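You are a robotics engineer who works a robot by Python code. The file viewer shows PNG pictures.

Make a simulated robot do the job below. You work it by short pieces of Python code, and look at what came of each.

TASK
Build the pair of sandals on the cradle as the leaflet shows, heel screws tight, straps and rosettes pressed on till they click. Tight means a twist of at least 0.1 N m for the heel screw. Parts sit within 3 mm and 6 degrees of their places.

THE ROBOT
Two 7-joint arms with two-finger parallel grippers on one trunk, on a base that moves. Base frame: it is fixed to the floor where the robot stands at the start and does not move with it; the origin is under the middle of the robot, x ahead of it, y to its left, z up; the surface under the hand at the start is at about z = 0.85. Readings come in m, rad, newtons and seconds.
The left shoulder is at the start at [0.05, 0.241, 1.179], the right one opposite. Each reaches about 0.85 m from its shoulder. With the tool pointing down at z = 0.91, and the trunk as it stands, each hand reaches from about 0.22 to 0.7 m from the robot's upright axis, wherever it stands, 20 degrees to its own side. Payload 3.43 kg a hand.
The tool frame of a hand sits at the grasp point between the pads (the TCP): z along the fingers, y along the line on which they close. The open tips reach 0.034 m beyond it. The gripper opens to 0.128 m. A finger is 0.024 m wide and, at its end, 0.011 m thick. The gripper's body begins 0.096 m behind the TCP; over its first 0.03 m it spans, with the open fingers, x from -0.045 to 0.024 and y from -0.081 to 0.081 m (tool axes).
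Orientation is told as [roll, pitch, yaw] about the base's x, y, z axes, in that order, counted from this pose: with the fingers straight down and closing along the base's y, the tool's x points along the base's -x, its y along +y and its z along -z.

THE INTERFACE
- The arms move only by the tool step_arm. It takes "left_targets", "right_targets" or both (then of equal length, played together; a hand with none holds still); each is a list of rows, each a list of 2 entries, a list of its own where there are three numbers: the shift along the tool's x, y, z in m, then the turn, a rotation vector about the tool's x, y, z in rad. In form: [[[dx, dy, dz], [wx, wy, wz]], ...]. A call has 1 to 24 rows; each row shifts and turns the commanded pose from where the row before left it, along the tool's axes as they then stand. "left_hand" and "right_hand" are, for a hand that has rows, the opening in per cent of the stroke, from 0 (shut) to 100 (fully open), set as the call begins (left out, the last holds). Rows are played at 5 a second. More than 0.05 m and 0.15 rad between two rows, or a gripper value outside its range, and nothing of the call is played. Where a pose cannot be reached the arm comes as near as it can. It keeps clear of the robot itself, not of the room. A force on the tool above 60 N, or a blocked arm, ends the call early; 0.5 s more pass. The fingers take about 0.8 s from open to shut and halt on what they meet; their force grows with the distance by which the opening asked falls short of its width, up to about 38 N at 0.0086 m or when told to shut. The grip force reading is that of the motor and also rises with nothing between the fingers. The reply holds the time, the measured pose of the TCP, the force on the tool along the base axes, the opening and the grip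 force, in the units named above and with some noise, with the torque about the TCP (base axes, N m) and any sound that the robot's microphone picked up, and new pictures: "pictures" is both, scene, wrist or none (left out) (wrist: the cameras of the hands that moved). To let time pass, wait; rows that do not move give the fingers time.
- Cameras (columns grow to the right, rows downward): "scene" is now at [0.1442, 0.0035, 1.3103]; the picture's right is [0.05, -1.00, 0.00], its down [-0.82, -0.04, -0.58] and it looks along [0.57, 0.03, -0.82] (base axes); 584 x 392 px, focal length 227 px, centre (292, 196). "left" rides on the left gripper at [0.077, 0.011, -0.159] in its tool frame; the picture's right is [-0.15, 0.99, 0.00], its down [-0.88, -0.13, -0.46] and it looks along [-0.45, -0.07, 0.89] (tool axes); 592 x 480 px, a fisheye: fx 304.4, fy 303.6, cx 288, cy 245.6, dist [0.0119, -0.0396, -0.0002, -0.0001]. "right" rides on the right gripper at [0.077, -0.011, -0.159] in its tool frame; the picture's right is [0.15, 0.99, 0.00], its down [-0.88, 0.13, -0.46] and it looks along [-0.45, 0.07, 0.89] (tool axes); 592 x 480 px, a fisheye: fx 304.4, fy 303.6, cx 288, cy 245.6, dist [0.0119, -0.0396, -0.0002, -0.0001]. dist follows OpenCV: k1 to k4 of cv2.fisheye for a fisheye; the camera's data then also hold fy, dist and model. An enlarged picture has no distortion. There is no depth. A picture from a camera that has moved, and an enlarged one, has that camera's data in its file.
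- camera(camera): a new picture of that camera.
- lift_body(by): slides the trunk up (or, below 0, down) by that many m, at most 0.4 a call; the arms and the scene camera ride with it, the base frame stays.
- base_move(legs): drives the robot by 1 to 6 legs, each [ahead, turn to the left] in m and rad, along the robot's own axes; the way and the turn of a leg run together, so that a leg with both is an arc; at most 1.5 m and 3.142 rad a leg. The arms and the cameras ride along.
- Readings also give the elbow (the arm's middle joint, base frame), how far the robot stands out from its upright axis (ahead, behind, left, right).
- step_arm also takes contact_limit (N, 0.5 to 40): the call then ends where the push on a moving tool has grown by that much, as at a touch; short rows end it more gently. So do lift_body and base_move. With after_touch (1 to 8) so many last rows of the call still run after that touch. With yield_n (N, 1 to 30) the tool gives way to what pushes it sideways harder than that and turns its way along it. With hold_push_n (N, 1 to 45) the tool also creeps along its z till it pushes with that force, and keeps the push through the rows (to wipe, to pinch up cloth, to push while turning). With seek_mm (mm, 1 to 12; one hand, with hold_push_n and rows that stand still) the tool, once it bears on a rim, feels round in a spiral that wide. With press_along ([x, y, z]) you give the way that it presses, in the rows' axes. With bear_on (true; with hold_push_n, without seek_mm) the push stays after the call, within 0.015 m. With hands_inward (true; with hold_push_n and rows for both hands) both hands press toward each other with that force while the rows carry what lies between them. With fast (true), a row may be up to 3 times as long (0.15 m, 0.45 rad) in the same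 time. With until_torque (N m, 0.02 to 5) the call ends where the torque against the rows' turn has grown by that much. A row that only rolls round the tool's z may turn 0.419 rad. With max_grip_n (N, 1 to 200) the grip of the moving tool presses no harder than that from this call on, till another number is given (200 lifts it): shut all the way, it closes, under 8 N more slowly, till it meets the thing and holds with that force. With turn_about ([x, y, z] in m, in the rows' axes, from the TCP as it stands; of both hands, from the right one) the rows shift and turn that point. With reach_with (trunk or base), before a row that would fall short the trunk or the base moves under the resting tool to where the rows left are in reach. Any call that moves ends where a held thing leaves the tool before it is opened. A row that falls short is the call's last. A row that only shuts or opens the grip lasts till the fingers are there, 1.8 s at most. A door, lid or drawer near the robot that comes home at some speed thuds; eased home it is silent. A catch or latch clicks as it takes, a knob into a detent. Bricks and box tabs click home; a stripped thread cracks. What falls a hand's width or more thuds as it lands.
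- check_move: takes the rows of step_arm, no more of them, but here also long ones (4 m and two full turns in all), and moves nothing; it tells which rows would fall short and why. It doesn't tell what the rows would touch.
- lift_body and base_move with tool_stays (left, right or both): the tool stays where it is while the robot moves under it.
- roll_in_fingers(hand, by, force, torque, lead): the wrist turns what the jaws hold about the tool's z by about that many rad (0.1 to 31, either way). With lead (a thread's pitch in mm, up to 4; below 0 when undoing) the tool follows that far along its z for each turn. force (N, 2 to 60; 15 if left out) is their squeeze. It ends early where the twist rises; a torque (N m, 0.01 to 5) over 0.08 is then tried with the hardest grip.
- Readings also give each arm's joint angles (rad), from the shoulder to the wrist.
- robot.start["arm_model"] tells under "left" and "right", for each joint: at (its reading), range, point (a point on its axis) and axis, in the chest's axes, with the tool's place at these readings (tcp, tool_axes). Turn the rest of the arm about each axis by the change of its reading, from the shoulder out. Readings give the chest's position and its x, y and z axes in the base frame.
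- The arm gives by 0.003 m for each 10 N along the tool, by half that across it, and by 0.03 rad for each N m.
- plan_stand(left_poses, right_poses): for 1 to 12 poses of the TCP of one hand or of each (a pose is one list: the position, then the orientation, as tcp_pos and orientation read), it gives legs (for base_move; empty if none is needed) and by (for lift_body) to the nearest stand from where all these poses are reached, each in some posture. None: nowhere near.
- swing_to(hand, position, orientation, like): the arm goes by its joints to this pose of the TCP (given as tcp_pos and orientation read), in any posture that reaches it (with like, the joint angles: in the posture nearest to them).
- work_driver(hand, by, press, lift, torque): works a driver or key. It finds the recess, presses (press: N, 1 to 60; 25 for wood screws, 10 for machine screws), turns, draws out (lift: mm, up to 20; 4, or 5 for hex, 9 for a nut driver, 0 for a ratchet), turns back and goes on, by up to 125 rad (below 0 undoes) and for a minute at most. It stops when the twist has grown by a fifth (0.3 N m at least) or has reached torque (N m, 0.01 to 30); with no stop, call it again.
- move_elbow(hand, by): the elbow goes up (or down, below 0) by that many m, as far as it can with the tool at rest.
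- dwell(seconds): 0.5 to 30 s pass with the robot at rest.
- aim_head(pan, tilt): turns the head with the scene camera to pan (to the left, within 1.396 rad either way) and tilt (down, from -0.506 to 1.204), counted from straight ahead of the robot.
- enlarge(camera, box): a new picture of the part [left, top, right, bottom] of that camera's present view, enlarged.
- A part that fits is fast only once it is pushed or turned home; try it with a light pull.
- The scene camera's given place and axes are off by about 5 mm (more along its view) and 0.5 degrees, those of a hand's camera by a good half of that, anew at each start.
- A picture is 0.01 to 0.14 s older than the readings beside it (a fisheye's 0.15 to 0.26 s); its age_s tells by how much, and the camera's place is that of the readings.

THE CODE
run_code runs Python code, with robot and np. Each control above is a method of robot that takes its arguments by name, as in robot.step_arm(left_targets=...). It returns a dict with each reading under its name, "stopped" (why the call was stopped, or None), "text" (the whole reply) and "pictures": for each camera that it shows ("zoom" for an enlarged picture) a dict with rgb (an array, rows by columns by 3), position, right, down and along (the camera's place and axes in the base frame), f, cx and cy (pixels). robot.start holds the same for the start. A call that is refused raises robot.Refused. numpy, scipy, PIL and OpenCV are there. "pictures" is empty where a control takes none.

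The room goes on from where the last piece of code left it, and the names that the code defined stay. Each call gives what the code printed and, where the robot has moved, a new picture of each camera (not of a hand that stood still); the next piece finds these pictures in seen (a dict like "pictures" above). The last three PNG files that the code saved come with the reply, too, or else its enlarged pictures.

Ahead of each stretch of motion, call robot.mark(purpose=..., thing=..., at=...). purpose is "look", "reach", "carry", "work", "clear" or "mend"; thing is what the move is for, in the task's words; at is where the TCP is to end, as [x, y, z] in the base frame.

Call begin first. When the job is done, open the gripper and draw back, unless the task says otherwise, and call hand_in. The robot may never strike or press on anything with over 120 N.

Request:
begin()

```text
The code runs in /workdir/runs/start0.
clock: 0.0
left_tcp_pos: [0.4357, 0.0635, 1.1067]
left_orientation: [-0.001, 0.0, 0.001]
left_wrist_force: [0.0, 0.4, 0.6]
left_ft_torque: [-0.02, -0.01, 0.03]
left_grip_width: 0.1281
left_grip_force: 0.0
left_joint angles: [2.122, 0.368, -1.768, 1.593, 2.082, -1.578, 1.176]
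left_elbow: [0.3041, 0.3337, 1.3327]
right_tcp_pos: [0.2917, -0.2325, 1.103]
right_orientation: [0.0, -0.002, -0.002]
right_wrist_force: [-0.2, -0.4, 0.7]
right_ft_torque: [-0.02, 0.01, 0.0]
right_grip_width: 0.1279
right_grip_force: 0.1
right_joint angles: [-0.286, 2.231, 0.768, 2.285, -0.846, 1.429, -2.128]
right_elbow: [0.1188, -0.4781, 1.3699]
trunk travel left (down, up): [-0.35, 0.051]
robot x, y, heading: [0.0005, -0.0017, 0.003]
stands out: [0.481, 0.28, 0.397, 0.547]
chest position: [-0.001, -0.0001, 1.1792]
chest axes: [[1.0, 0.0, 0.0], [0.0, 1.0, 0.0], [0.0, 0.0, 1.0]]
head pan, tilt: [0.049, 0.958]
at 0 s; pictures: scene, right, left
```

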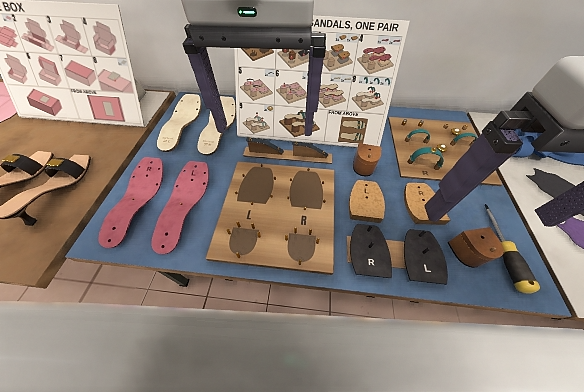

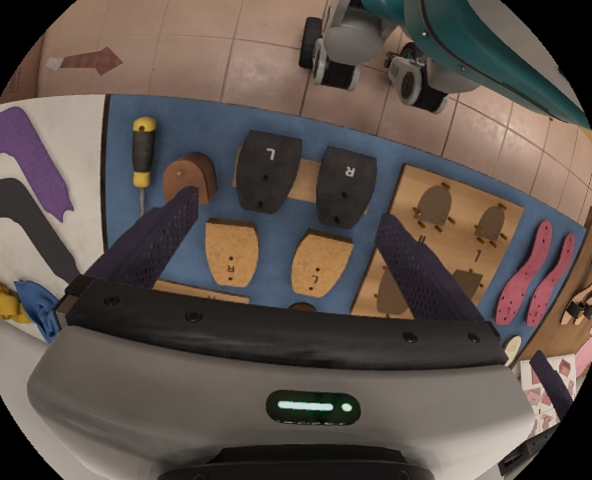

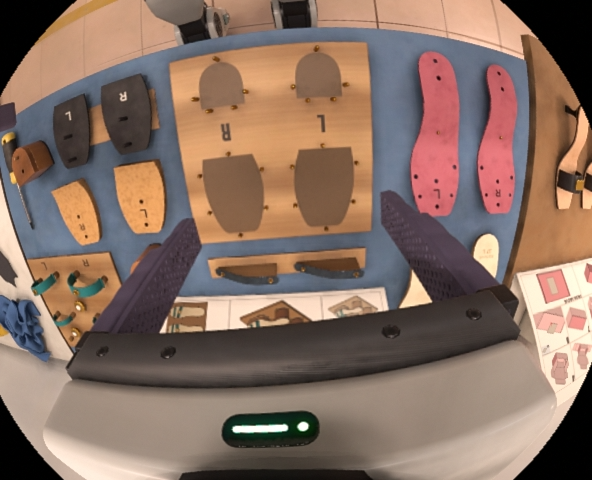

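```python
import os
from PIL import Image
print(robot.start.keys())
print(robot.start['text'])
print({k:(v if k!='rgb' else v.shape) for k,v in robot.start['pictures']['scene'].items()})
print({k:(v if k!='rgb' else v.shape) for k,v in robot.start['pictures']['left'].items()})
print(robot.start['arm_model'])
r=robot.enlarge(camera='scene',box=[230,10,410,150])
print(r['text'])
print({k:(v if k!='rgb' else v.shape) for k,v in r['pictures']['zoom'].items()})
```

```text
dict_keys(['stopped', 'text', 'clock', 'left_tcp_pos', 'left_orientation', 'left_wrist_force', 'left_ft_torque', 'left_grip_width', 'left_grip_force', 'left_joint angles', 'left_elbow', 'right_tcp_pos', 'right_orientation', 'right_wrist_force', 'right_ft_torque', 'right_grip_width', 'right_grip_force', 'right_joint angles', 'right_elbow', 'trunk travel left (down, up)', 'robot x, y, heading', 'stands out', 'chest position', 'chest axes', 'head pan, tilt', 'pictures', 'arm_model'])
clock: 0.0
left_tcp_pos: [0.4357, 0.0635, 1.1067]
left_orientation: [-0.001, 0.0, 0.001]
left_wrist_force: [0.0, 0.4, 0.6]
left_ft_torque: [-0.02, -0.01, 0.03]
left_grip_width: 0.1281
left_grip_force: 0.0
left_joint angles: [2.122, 0.368, -1.768, 1.593, 2.082, -1.578, 1.176]
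left_elbow: [0.3041, 0.3337, 1.3327]
right_tcp_pos: [0.2917, -0.2325, 1.103]
right_orientation: [0.0, -0.002, -0.002]
right_wrist_force: [-0.2, -0.4, 0.7]
right_ft_torque: [-0.02, 0.01, 0.0]
right_grip_width: 0.1279
right_grip_force: 0.1
right_joint angles: [-0.286, 2.231, 0.768, 2.285, -0.846, 1.429, -2.128]
right_elbow: [0.1188, -0.4781, 1.3699]
trunk travel left (down, up): [-0.35, 0.051]
robot x, y, heading: [0.0005, -0.0017, 0.003]
stands out: [0.481, 0.28, 0.397, 0.547]
chest position: [-0.001, -0.0001, 1.1792]
chest axes: [[1.0, 0.0, 0.0], [0.0, 1.0, 0.0], [0.0, 0.0, 1.0]]
head pan, tilt: [0.049, 0.958]
{'position': array([0.1442, 0.0035, 1.3103]), 'right': array([ 0.0481, -0.9988,  0.    ]), 'down': array([-0.817 , -0.0394, -0.5753]), 'along': array([ 0.5746,  0.0277, -0.818 ]), 'f': 227.4, 'cx': 292.0, 'cy': 196.0, 'age_s': 0.028, 'rgb': (392, 584, 3)}
{'position': array([0.3597, 0.0757, 1.2648]), 'right': array([ 1.460e-01,  9.892e-01, -3.000e-04]), 'down': array([ 0.8806, -0.1298,  0.4558]), 'along': array([ 0.4509, -0.0667, -0.8901]), 'f': 304.4, 'cx': 288.0, 'cy': 245.6, 'fy': 303.6, 'dist': array([ 0.0119, -0.0396, -0.0002, -0.0001]), 'model': 'fisheye', 'age_s': 0.257, 'rgb': (480, 592, 3)}
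{'left': {'at': [2.12232, 0.36739, -1.76802, 1.59418, 2.082, -1.57708, 1.1767], 'range': [[-1.15192, 2.96706], [-0.40143, 2.56563], [-2.56563, 2.56563], [0.03491, 2.51327], [-2.86234, 2.86234], [-2.00713, 2.00713], [-3.00197, 3.00197]], 'point': [[0.05, 0.1767, 0.0], [0.05, 0.2411, 0.0], [0.1239, 0.2746, 0.0455], [0.3045, 0.3342, 0.1519], [0.3574, 0.2523, 0.1623], [0.4358, 0.064, 0.1636], [0.4358, 0.064, 0.1086]], 'axis': [[0.0, -1.0, 0.0], [-0.5239, 0.0, 0.8518], [-0.7949, -0.3592, -0.4889], [0.4538, 0.1829, -0.8721], [-0.3841, 0.9233, -0.0062], [-0.9233, -0.3841, 0.0], [0.0, 0.0, 1.0]], 'slides': [False, False, False, False, False, False, False], 'tcp': [0.4358, 0.064, -0.0724], 'tool_axes': [[-1.0, -0.0002, 0.0], [-0.0002, 1.0, 0.0], [0.0, 0.0, -1.0]]}, 'right': {'at': [-0.28588, 2.22966, 0.76829, 2.28533, -0.84701, 1.42977, -2.12808], 'range': [[-1.15192, 2.96706], [-0.40143, 2.56563], [-2.56563, 2.56563], [0.03491, 2.51327], [-2.86234, 2.86234], [-2.00713, 2.00713], [-3.00197, 3.00197]], 'point': [[0.05, -0.1768, 0.0], [0.05, -0.2412, 0.0], [0.0661, -0.3147, 0.0546], [0.1204, -0.4778, 0.1886], [0.1845, -0.4035, 0.1883], [0.2916, -0.2323, 0.1597], [0.2917, -0.2323, 0.1047]], 'axis': [[0.0, -1.0, 0.0], [-0.9594, 0.0, 0.2821], [0.1727, -0.7907, 0.5874], [-0.5064, 0.4402, 0.7415], [0.525, 0.8395, -0.1399], [-0.8479, 0.5301, -0.0007], [0.0009, 0.0002, -1.0]], 'slides': [False, False, False, False, False, False, False], 'tcp': [0.2918, -0.2322, -0.0763], 'tool_axes': [[-1.0, 0.0015, -0.0009], [0.0015, 1.0, 0.0002], [0.0009, 0.0002, -1.0]]}}
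2.80 times; it has an f, cx and cy of its own
{'position': array([0.1442, 0.0035, 1.3103]), 'right': array([ 0.0481, -0.9988,  0.    ]), 'down': array([-0.817 , -0.0394, -0.5753]), 'along': array([ 0.5746,  0.0277, -0.818 ]), 'f': 636.6, 'cx': 213.6, 'cy': 520.8, 'age_s': 0.028, 'rgb': (392, 584, 3)}
at 0 s; pictures: 002_zoom.png
```

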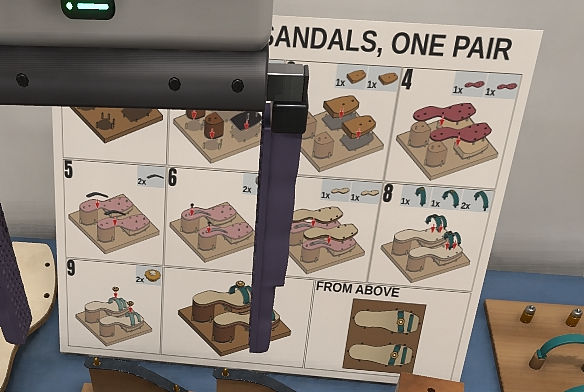

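```python
def zoom(cam,box,name=None):
    r=robot.enlarge(camera=cam,box=list(map(int,box)))
    p=r['pictures']['zoom']
    if name: Image.fromarray(p['rgb']).save(name)
    return p
def mosaic(ps,name,cols=2):
    h,w=ps[0]['rgb'].shape[:2]
    rows=(len(ps)+cols-1)//cols
    M=np.zeros((h*rows,w*cols,3),np.uint8)
    for i,p in enumerate(ps):
        a=p['rgb'];M[(i//cols)*h:(i//cols)*h+a.shape[0],(i%cols)*w:(i%cols)*w+a.shape[1]]=a
    Image.fromarray(M).save(name)
ps=[zoom('scene',b) for b in ([232,35,322,95],[315,30,405,90],[232,85,322,145],[315,85,405,145])]
mosaic(ps,'a.png')
ps=[zoom('scene',b) for b in ([380,105,500,185],[235,125,345,170],[335,170,535,300],[195,155,345,280])]
mosaic(ps,'b.png')
ps=[zoom('scene',b) for b in ([90,150,230,260],[145,85,250,160],[440,195,550,300],[0,140,110,240])]
mosaic(ps,'c.png')
```

```text
at 0 s; pictures: a.png, b.png, c.png
```

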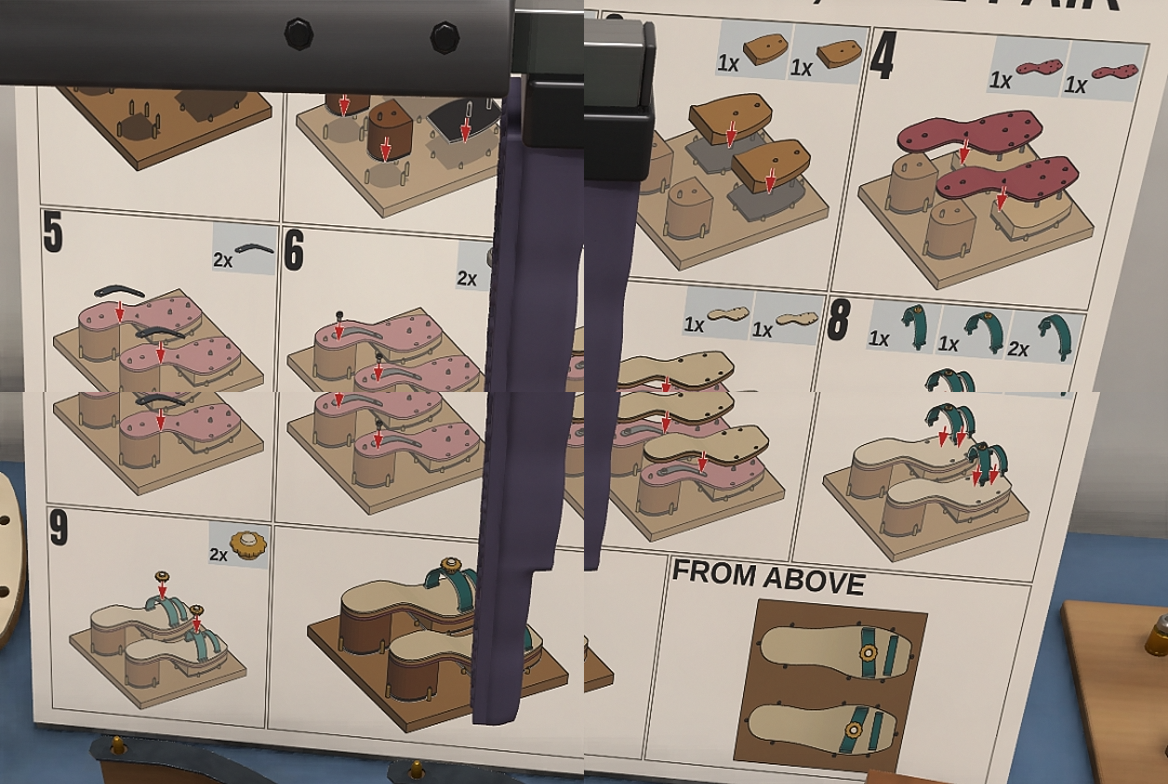

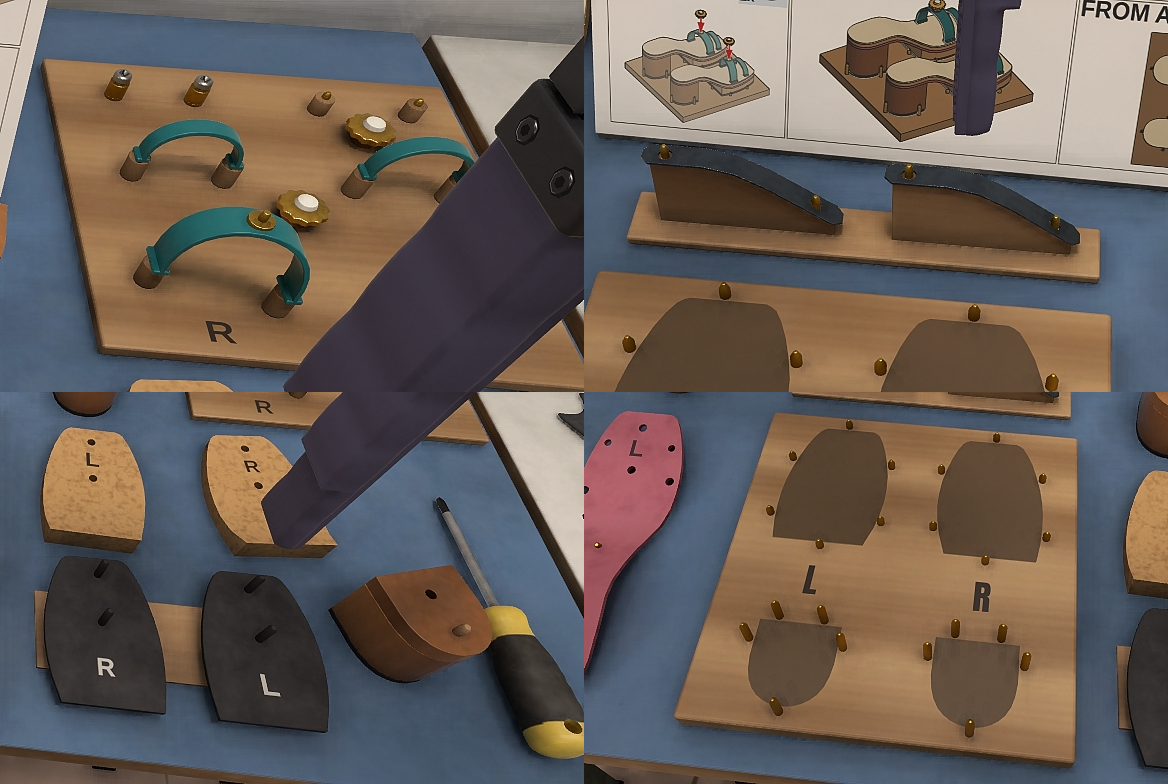

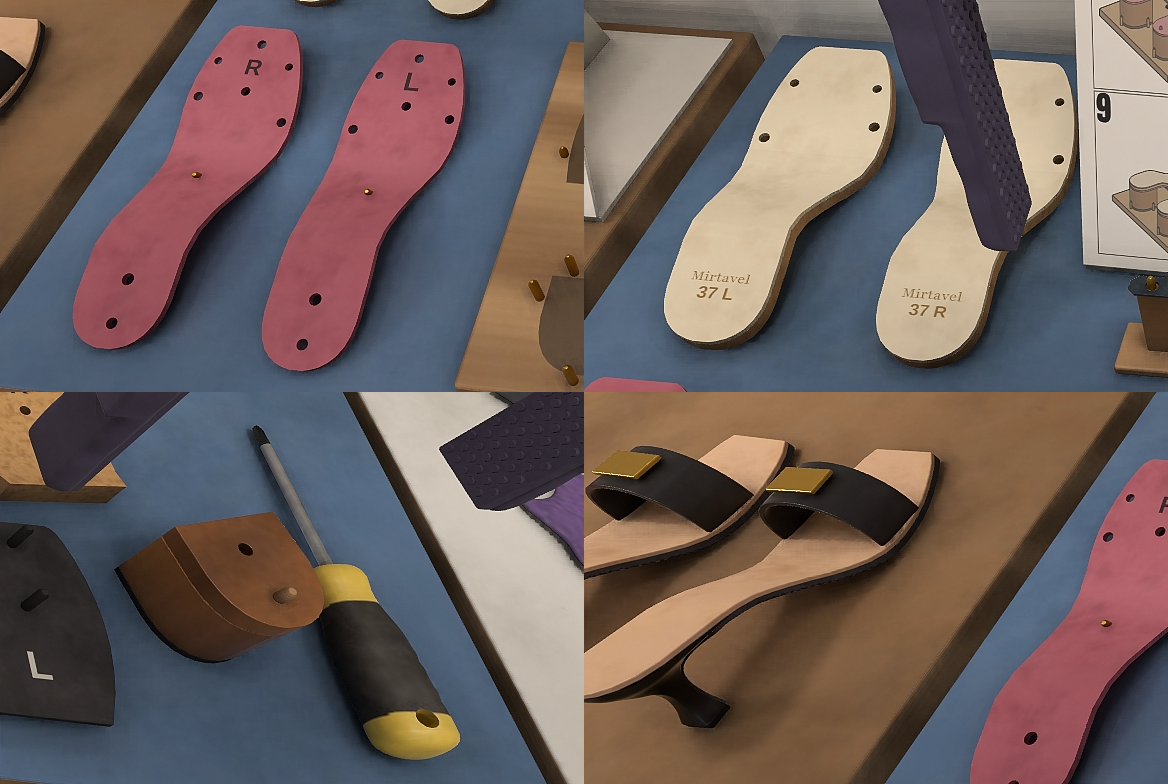

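```python
ps=[zoom('left',b) for b in ([160,30,380,250],[390,40,530,225],[0,60,180,250],[190,230,390,330])]
mosaic(ps,'a.png')
ps=[zoom('right',b) for b in ([110,105,230,225],[225,120,385,235],[190,210,370,320],[340,150,540,330])]
mosaic(ps,'b.png')
print({k:(v if k!='rgb' else v.shape) for k,v in ps[0].items()})
ps=[zoom('left',b) for b in ([20,240,140,360],)]
ps+=[zoom('scene',b) for b in ([340,135,395,185],[145,85,250,160],[385,110,465,160])]
mosaic(ps,'c.png')
```

```text
{'position': array([ 0.2142, -0.2421,  1.2616]), 'right': array([-0.146 ,  0.9892,  0.0011]), 'down': array([0.8807, 0.1294, 0.4557]), 'along': array([ 0.4506,  0.0675, -0.8902]), 'f': 1100.6, 'cx': 804.2, 'cy': 652.1, 'age_s': 0.181, 'rgb': (592, 592, 3)}
at 0 s; pictures: a.png, b.png, c.png
```

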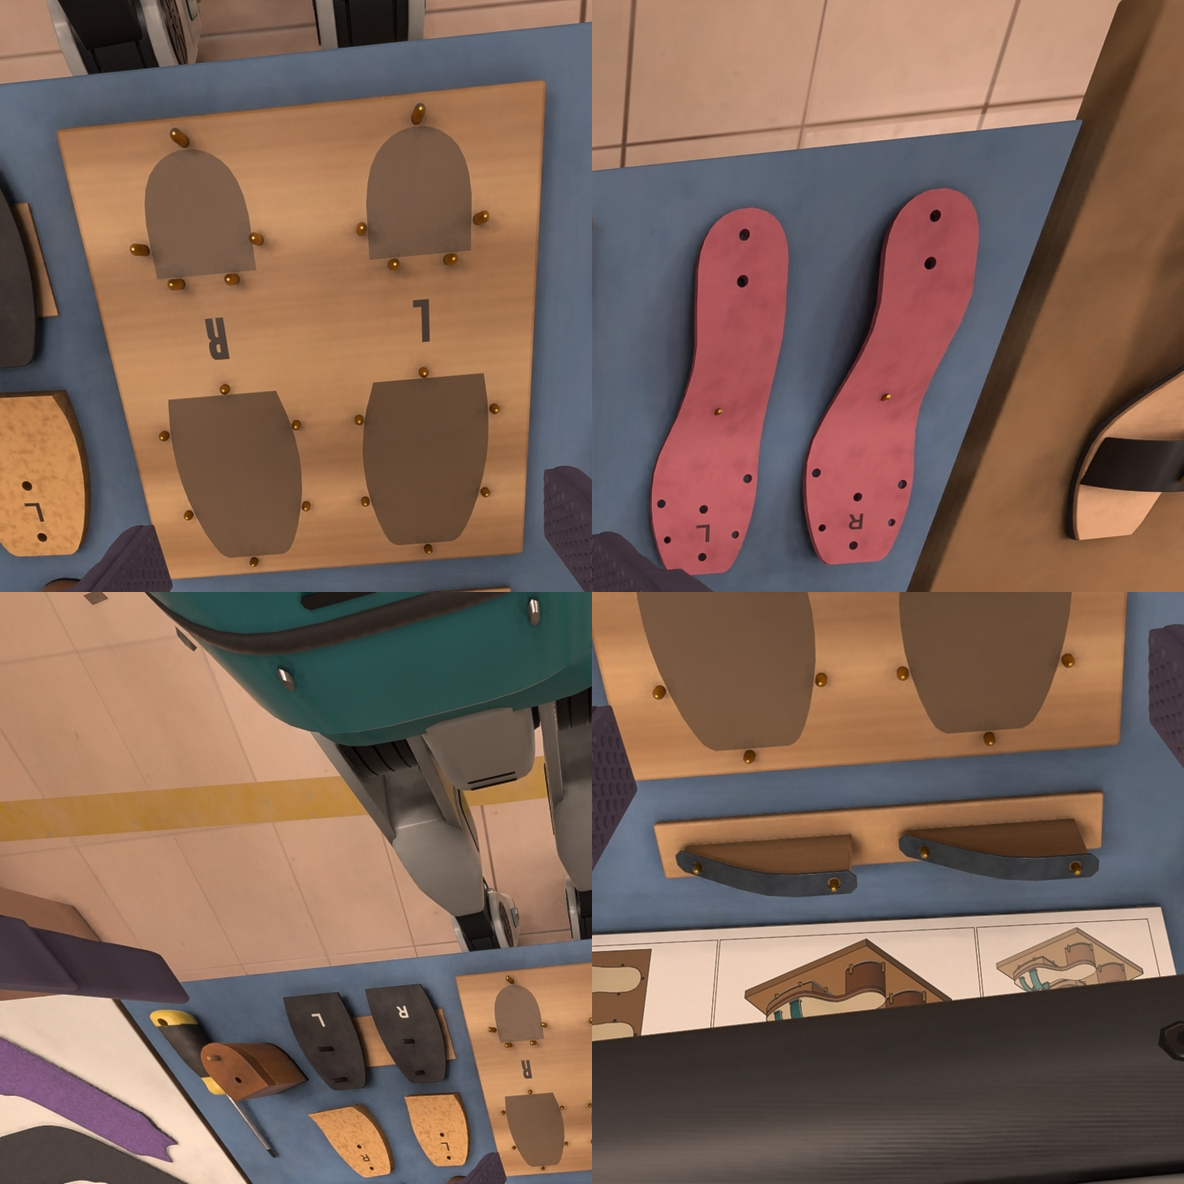

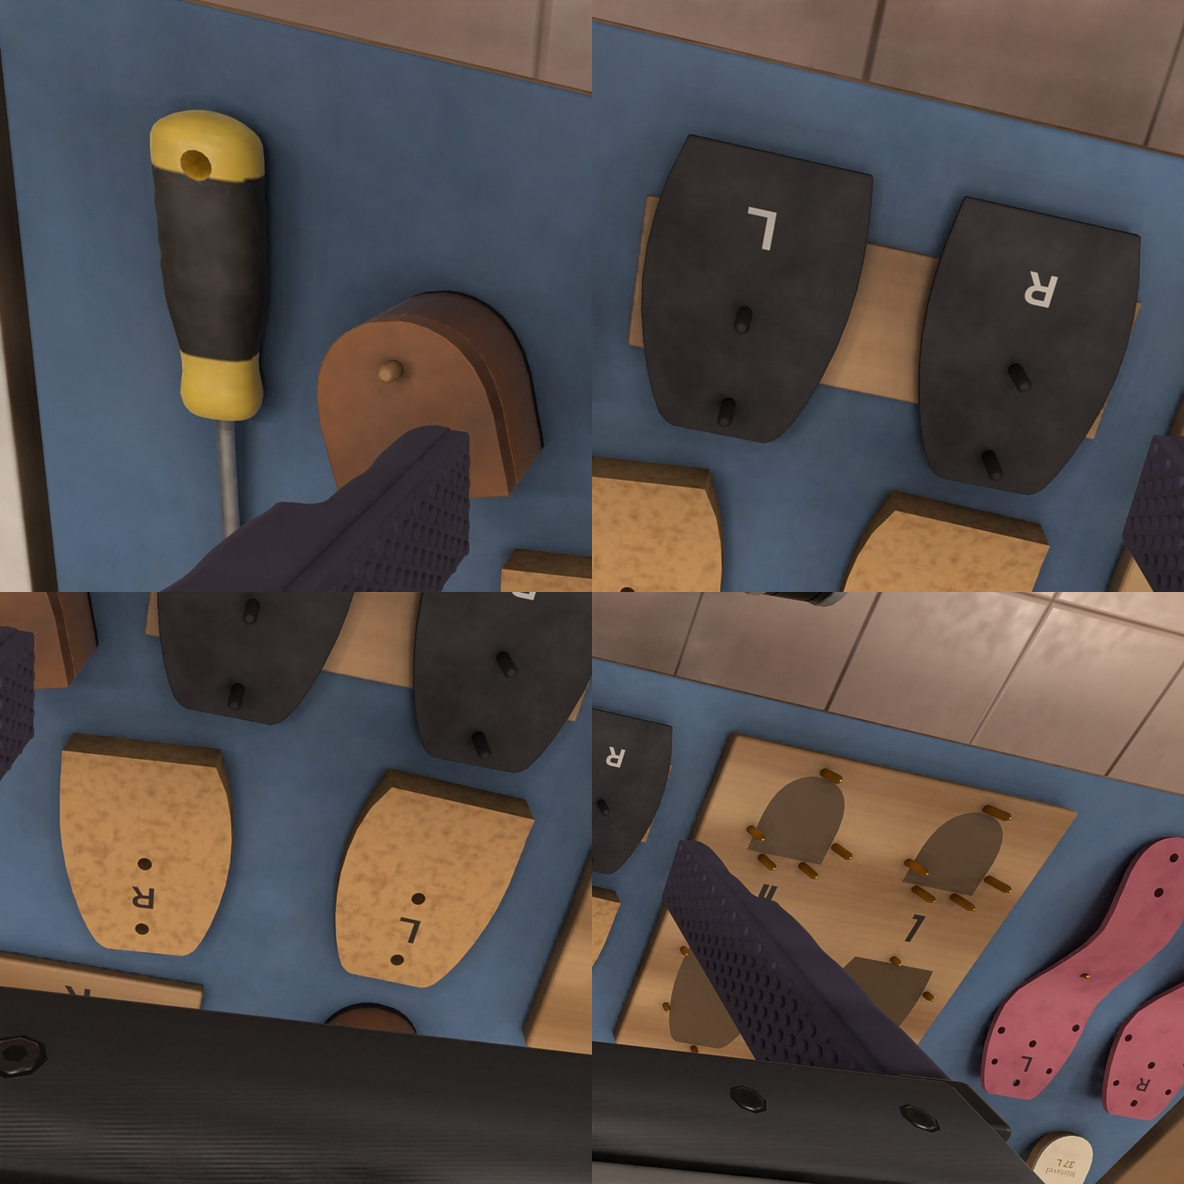

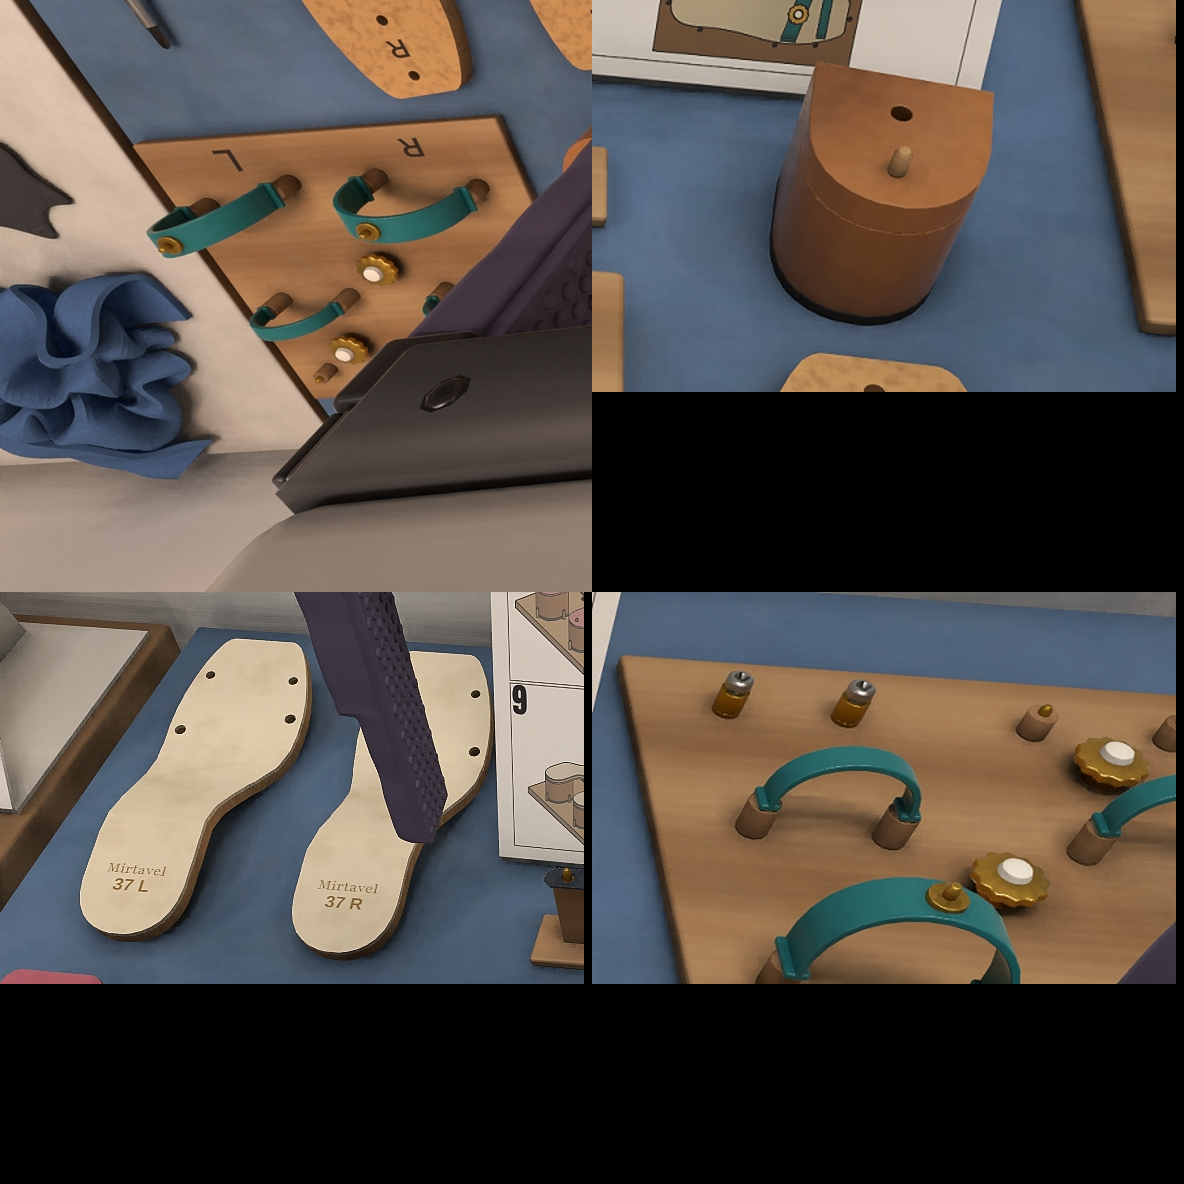

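```python
lib = r'''
import numpy as np, cv2, pickle
from PIL import Image, ImageDraw
from scipy.spatial.transform import Rotation as Rot
from scipy.optimize import least_squares
R0=np.array([[-1.,0,0],[0,1,0],[0,0,-1]])
def ori2R(o): return Rot.from_euler('xyz',o).as_matrix()@R0
def R2ori(R): return Rot.from_matrix(R@R0.T).as_euler('xyz')
def rv(v): return Rot.from_rotvec(v).as_matrix()
CAL={'scene':np.zeros(6),'left':np.zeros(6),'right':np.zeros(6)}   # in camera axes: shift, rotvec
def campose(p,cal=None):
    Rm=np.array([p['right'],p['down'],p['along']]).T
    U,S,Vt=np.linalg.svd(Rm);Rm=U@Vt
    c=(cal or CAL)[p['cam']]
    return np.array(p['position'])+Rm@c[:3], Rm@rv(c[3:])
def pix2dir(p,uv):
    uv=np.atleast_2d(np.array(uv,float))
    x=(uv[:,0]+0.5-p['cx'])/p['f'];y=(uv[:,1]+0.5-p['cy'])/p.get('fy',p['f'])
    if p.get('model')=='fisheye':
        td=np.hypot(x,y);t=td.copy();k=p['dist']
        for _ in range(20):
            t=t-(t*(1+k[0]*t**2+k[1]*t**4+k[2]*t**6+k[3]*t**8)-td)/(1+3*k[0]*t**2+5*k[1]*t**4+7*k[2]*t**6+9*k[3]*t**8)
        s=np.sin(t)/np.maximum(td,1e-12);d=np.c_[x*s,y*s,np.cos(t)]
    else:
        d=np.c_[x,y,np.ones(len(x))];d/=np.linalg.norm(d,axis=1)[:,None]
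    return d
def dir2pix(p,d):
    if p.get('model')=='fisheye':
        r=np.hypot(d[:,0],d[:,1]);t=np.arctan2(r,d[:,2]);k=p['dist']
        td=t*(1+k[0]*t**2+k[1]*t**4+k[2]*t**6+k[3]*t**8);s=td/np.maximum(r,1e-12)
        return np.c_[d[:,0]*s*p['f']+p['cx']-.5,d[:,1]*s*p['fy']+p['cy']-.5]
    z=np.where(d[:,2]>1e-6,d[:,2],1e-6)
    return np.c_[d[:,0]/z*p['f']+p['cx']-.5,d[:,1]/z*p['f']+p['cy']-.5]
def ray(p,uv,cal=None):
    c,Rm=campose(p,cal);return c,pix2dir(p,uv)@Rm.T
def proj(p,X,cal=None):
    c,Rm=campose(p,cal);return dir2pix(p,(np.atleast_2d(X)-c)@Rm)
def hit(p,uv,z):
    c,d=ray(p,uv);t=(z-c[2])/d[:,2];X=c+d*t[:,None]
    return X[0] if np.ndim(uv)==1 else X
def tri(obs,cal=None):
    A=np.zeros((3,3));b=np.zeros(3);L=[]
    for p,uv in obs:
        c,d=ray(p,uv,cal);d=d[0];M=np.eye(3)-np.outer(d,d);A+=M;b+=M@c;L.append((M,c))
    X=np.linalg.solve(A,b)
    return X,[round(float(np.linalg.norm(M@(X-c)))*1000,2) for M,c in L]
def ortho(p,x0,x1,y0,y1,z,res=0.00025):
    # picture: up = +x, left = +y
    H=int(round((x1-x0)/res));W=int(round((y1-y0)/res))
    xs=x1-(np.arange(H)+.5)*res;ys=y1-(np.arange(W)+.5)*res
    Xg,Yg=np.meshgrid(xs,ys,indexing='ij')
    Z=z(Xg,Yg) if callable(z) else np.full_like(Xg,z)
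    uv=proj(p,np.c_[Xg.ravel(),Yg.ravel(),Z.ravel()]).astype(np.float32)
    return cv2.remap(p['rgb'],uv[:,0].reshape(H,W),uv[:,1].reshape(H,W),cv2.INTER_CUBIC)
def grid(img,x0,x1,y0,y1,step=0.01,lab=2):
    H,W=img.shape[:2];im=Image.fromarray(img);d=ImageDraw.Draw(im,'RGBA')
    for i in range(int(np.ceil(x0/step-1e-6)),int(np.floor(x1/step+1e-6))+1):
        v=(x1-i*step)/(x1-x0)*H-.5;d.line([(0,v),(W,v)],fill=(255,255,255,70 if i%lab==0 else 30))
        if i%lab==0:d.text((1,v-10),'%d'%round(i*step*1000),fill=(255,255,0,255))
    for i in range(int(np.ceil(y0/step-1e-6)),int(np.floor(y1/step+1e-6))+1):
        u=(y1-i*step)/(y1-y0)*W-.5;d.line([(u,0),(u,H)],fill=(255,255,255,70 if i%lab==0 else 30))
        if i%lab==0:d.text((u+2,1),'%d'%round(i*step*1000),fill=(0,255,255,255))
    return np.array(im)
def tile(ims,name,cols=2):
    ims=[i['rgb'] if isinstance(i,dict) else i for i in ims]
    h=max(i.shape[0] for i in ims);w=max(i.shape[1] for i in ims);rows=(len(ims)+cols-1)//cols
    M=np.zeros((h*rows,w*min(cols,len(ims)),3),np.uint8)
    for i,a in enumerate(ims): M[(i//cols)*h:(i//cols)*h+a.shape[0],(i%cols)*w:(i%cols)*w+a.shape[1]]=a
    Image.fromarray(M).save(name)
def draw(p,Xs,col=(0,255,0),img=None,line=False,r=4):
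    img=(p['rgb'] if img is None else img).copy()
    uv=proj(p,np.array(Xs))
    if line: cv2.polylines(img,[np.round(uv*16).astype(np.int32)],False,col,1,cv2.LINE_AA,4)
    else:
        for u,v in uv:
            if abs(u)<5000 and abs(v)<5000:
                cv2.line(img,(int(round((u-r)*16)),int(round(v*16))),(int(round((u+r)*16)),int(round(v*16))),col,1,cv2.LINE_AA,4)
                cv2.line(img,(int(round(u*16)),int(round((v-r)*16))),(int(round(u*16)),int(round((v+r)*16))),col,1,cv2.LINE_AA,4)
    return img
'''
open('lib.py','w').write(lib);exec(lib)
np.set_printoptions(precision=4,suppress=True,linewidth=160)
def zoom(cam,box):
    r=robot.enlarge(camera=cam,box=[int(round(b)) for b in box])
    p=dict(r['pictures']['zoom']);p['cam']=cam
    return p
def snap(cam):
    r=robot.camera(camera=cam);p=dict(r['pictures'][cam]);p['cam']=cam;return p
S0={c:snap(c) for c in ('scene','left','right')}
print(robot.camera(camera='left')['text'])
for i in range(3):
    p=snap('left');print(p['position'],p['along'])
# cradle corner triangulation
pl=zoom('left',[160,30,380,250]);psn=zoom('scene',[195,155,345,280]);pr=zoom('right',[340,150,540,330])
print(tri([(pl,(59,129)),(psn,(1074-584,762-392)),(pr,(736-592,733-592))]))
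print(tri([(pl,(545,81)),(psn,(676-584,717-392)),(pr,(1077-592,812-592))]))
print(tri([(pl,(523,552)),(psn,(776-584,413-392))]))
```

```text
taken
[0.3597 0.0757 1.2648] [ 0.4509 -0.0667 -0.8901]
[0.3597 0.0757 1.2648] [ 0.4509 -0.0667 -0.8901]
[0.3597 0.0757 1.2648] [ 0.4509 -0.0667 -0.8901]
(array([ 0.272 , -0.0689,  0.866 ]), [1.72, 6.2, 6.45])
(array([0.289 , 0.1842, 0.8672]), [3.16, 5.82, 6.32])
(array([0.5525, 0.1669, 0.8743]), [2.7, 2.7])
at 0 s; pictures: 034_zoom.png, 035_zoom.png, 036_zoom.png
```

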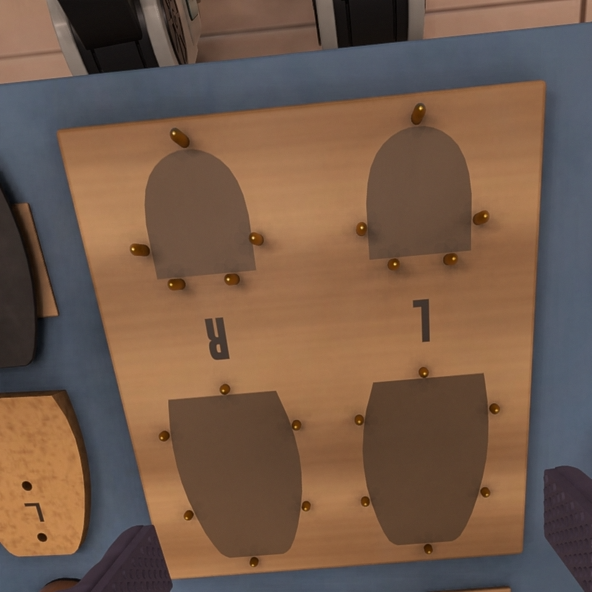

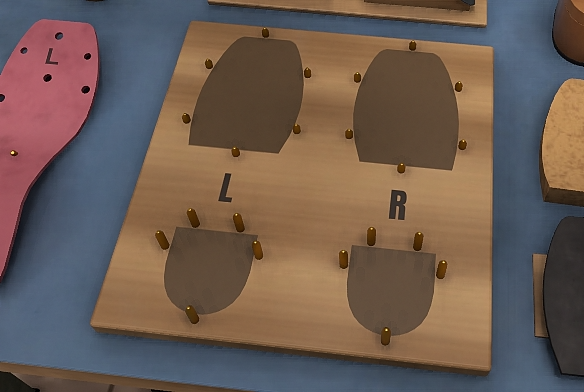

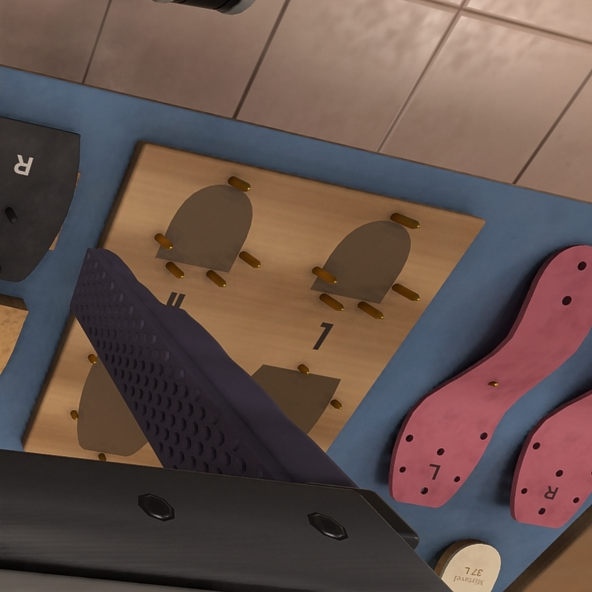

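```python
import time
t=time.time();p=zoom('scene',[200,150,297,215]);print(time.time()-t,p['f'],p['cx'],p['cy'],p['rgb'].shape)
t=time.time();p=zoom('left',[200,150,300,250]);print(time.time()-t,p['f'],p['cx'],p['cy'],p['rgb'].shape)
t=time.time();p=zoom('left',[200,150,300,200]);print(time.time()-t,p['f'],p['cx'],p['cy'],p['rgb'].shape)
t=time.time();p=zoom('left',[200,150,230,180]);print(time.time()-t,p['f'],p['cx'],p['cy'],p['rgb'].shape)
print(os.listdir('.')[:10])
```

```text
1.0469775199890137 1368.9 553.9 277.3 (392, 584, 3)
1.4545681476593018 1692.3 521.9 566.8 (592, 592, 3)
1.350780963897705 1698.8 522.7 709.1 (592, 592, 3)
1.5859642028808594 2208.4 851.8 911.0 (592, 592, 3)
['now.json', '.link', '.new', 'a.png', '.mark', 'c.png', '.shown', 'lib.py', 'printed.txt', 'pics']
at 0 s; pictures: 038_zoom.png, 039_zoom.png, 040_zoom.png
```

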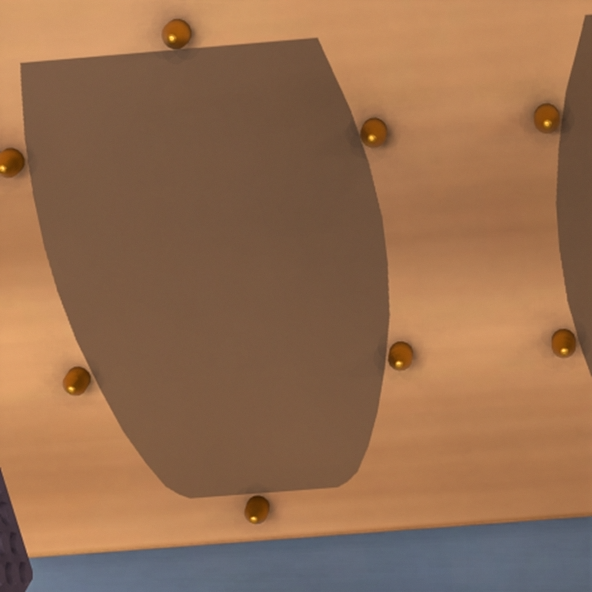

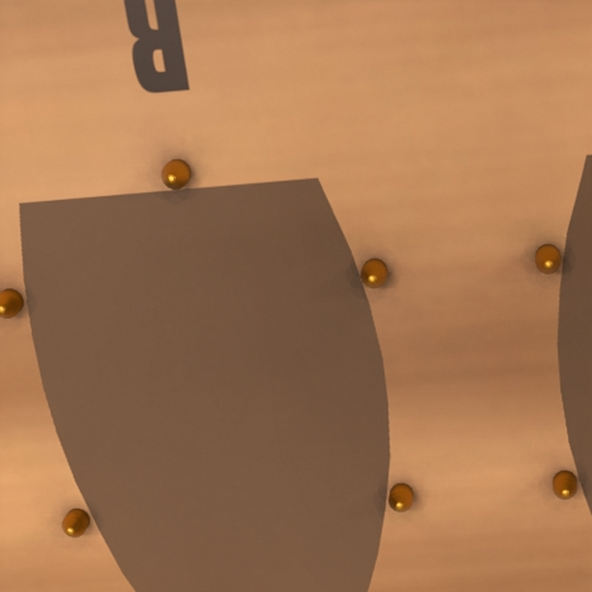

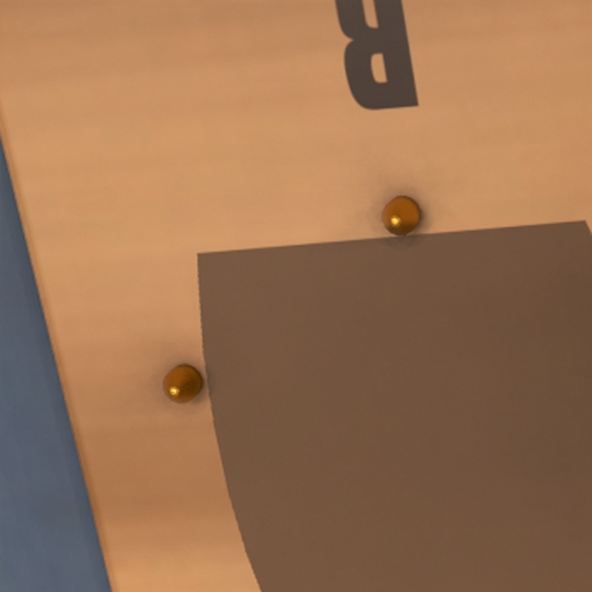

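```python
lib2=r'''
def orthoV(V,x0,x1,y0,y1,z,res=0.00025):
    if isinstance(V,dict): V=[V]
    H=int(round((x1-x0)/res));W=int(round((y1-y0)/res))
    xs=x1-(np.arange(H)+.5)*res;ys=y1-(np.arange(W)+.5)*res
    Xg,Yg=np.meshgrid(xs,ys,indexing='ij')
    Z=z(Xg,Yg) if callable(z) else np.full_like(Xg,z)
    P=np.c_[Xg.ravel(),Yg.ravel(),Z.ravel()]
    return sampleV(V,P,H,W)
def sampleV(V,P,H,W):
    out=np.zeros((H,W,3),np.uint8);best=np.zeros((H,W))
    c,Rm=campose(V[0]);D=(P-c)@Rm
    for p in V:
        uv=dir2pix(p,D);h,w=p['rgb'].shape[:2]
        m=np.minimum(np.minimum(uv[:,0],w-1-uv[:,0]),np.minimum(uv[:,1],h-1-uv[:,1])).reshape(H,W)
        sc=np.where(m>1.5,(1 if p.get('model')=='fisheye' or p['f']<300 else 1e3+p['f']*0.01)+m*0.1,0)
        k=sc>best
        if k.any():
            uv=uv.astype(np.float32)
            im=cv2.remap(p['rgb'],uv[:,0].reshape(H,W),uv[:,1].reshape(H,W),cv2.INTER_CUBIC)
            out[k]=im[k];best[k]=sc[k]
    return out
def virt(V,X,size=0.06,n=480,up=None):
    # virtual pinhole picture centred on X, covering size metres there
    if isinstance(V,dict): V=[V]
    c,Rm=campose(V[0]);a=np.array(X)-c;dist=np.linalg.norm(a);a/=dist
    up=np.array([1.,0,0.3]) if up is None else np.array(up,float)
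    r=np.cross(a,up);r/=np.linalg.norm(r);d=np.cross(a,r)
    f=n*dist/size
    u,v=np.meshgrid(np.arange(n)+.5-n/2,np.arange(n)+.5-n/2)
    P=c+a+(u.ravel()[:,None]*r+v.ravel()[:,None]*d)/f
    return dict(rgb=sampleV(V,P,n,n),V=V[0],A=Rm.T@np.array([r,d,a]).T,f=f,n=n)
def vdir(q,uv):
    uv=np.array(uv,float);d=np.array([(uv[0]+.5-q['n']/2)/q['f'],(uv[1]+.5-q['n']/2)/q['f'],1]);d=q['A']@d
    return d/np.linalg.norm(d)
def vproj(q,X):
    c,Rm=campose(q['V']);D=(np.atleast_2d(X)-c)@Rm@q['A']
    return D[:,:2]/D[:,2:]*q['f']+q['n']/2-.5
def tiles(cam,l,t,r,b,w=None,h=None):
    w=w or (97 if cam=='scene' else 90);h=h or (65 if cam=='scene' else 90)
    nx=int(np.ceil((r-l-w)/(w-5)))+1;ny=int(np.ceil((b-t-h)/(h-5)))+1
    V=[snap(cam)]
    for y in np.linspace(t,b-h,ny):
        for x in np.linspace(l,r-w,nx):
            V.append(zoom(cam,[x,y,x+w,y+h]))
    return V
'''
open('lib2.py','w').write(lib2);exec(lib2)
VS0=tiles('scene',90,75,550,300)
print(len(VS0))
Image.fromarray(grid(orthoV(VS0,0.22,0.85,-0.52,0.52,0.85,0.0007),0.22,0.85,-0.52,0.52,0.05,1)).save('a.png')
```

```text
21
at 0 s; pictures: a.png
```

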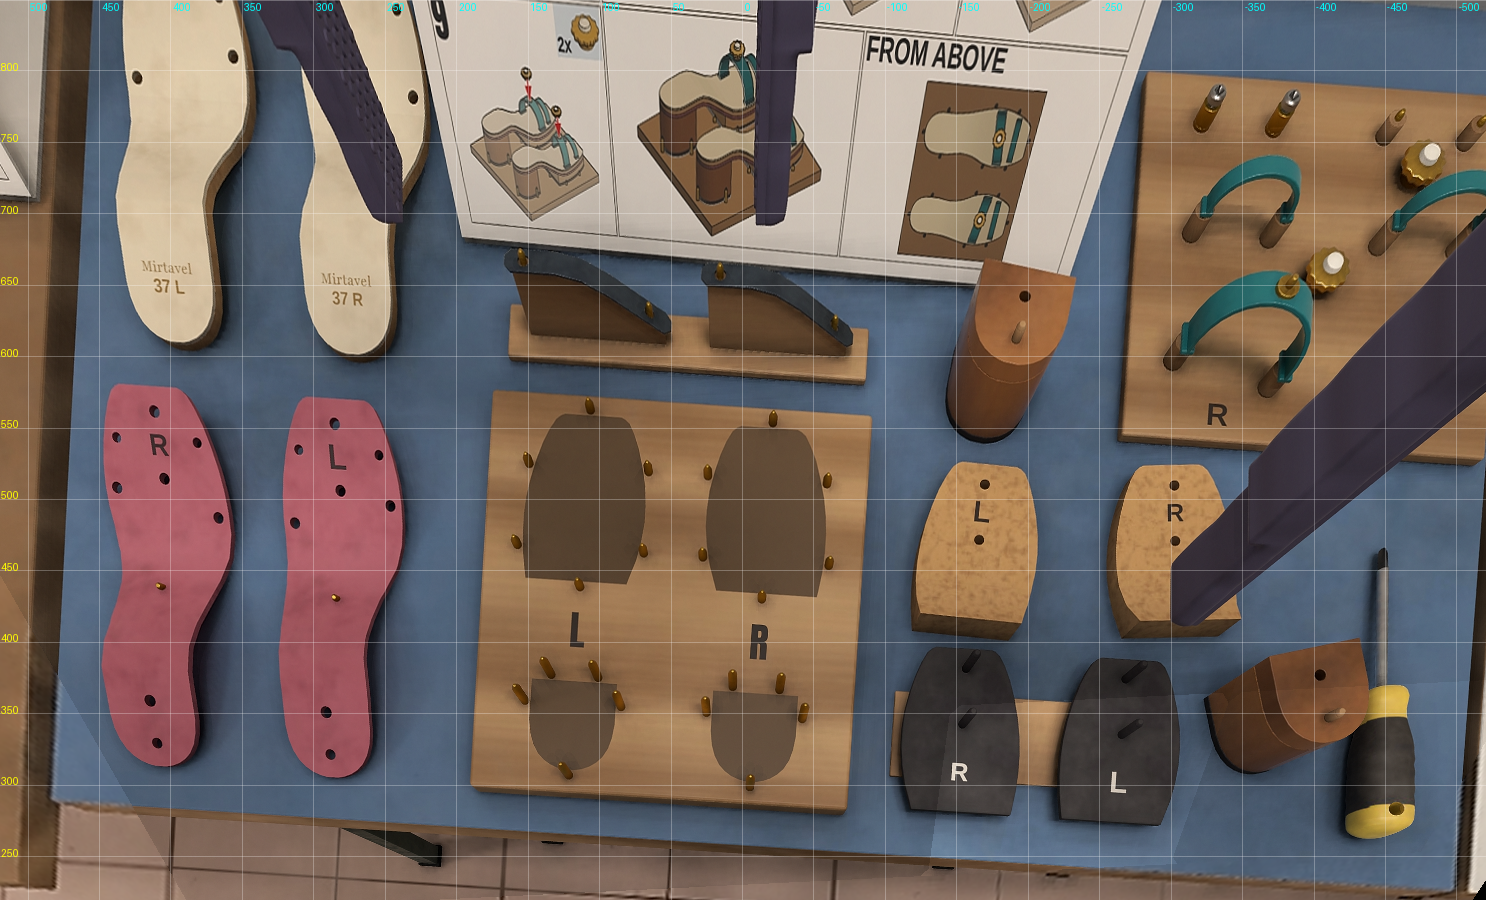

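```python
VL0=tiles('left',0,35,530,345,100,100)
VR0=tiles('right',110,105,585,340,100,100)
print(len(VL0),len(VR0))
Image.fromarray(grid(orthoV(VL0,0.22,0.85,-0.52,0.52,0.85,0.0007),0.22,0.85,-0.52,0.52,0.05,1)).save('a.png')
Image.fromarray(grid(orthoV(VR0,0.22,0.85,-0.52,0.52,0.85,0.0007),0.22,0.85,-0.52,0.52,0.05,1)).save('b.png')
```

```text
25 16
at 0 s; pictures: a.png, b.png
```

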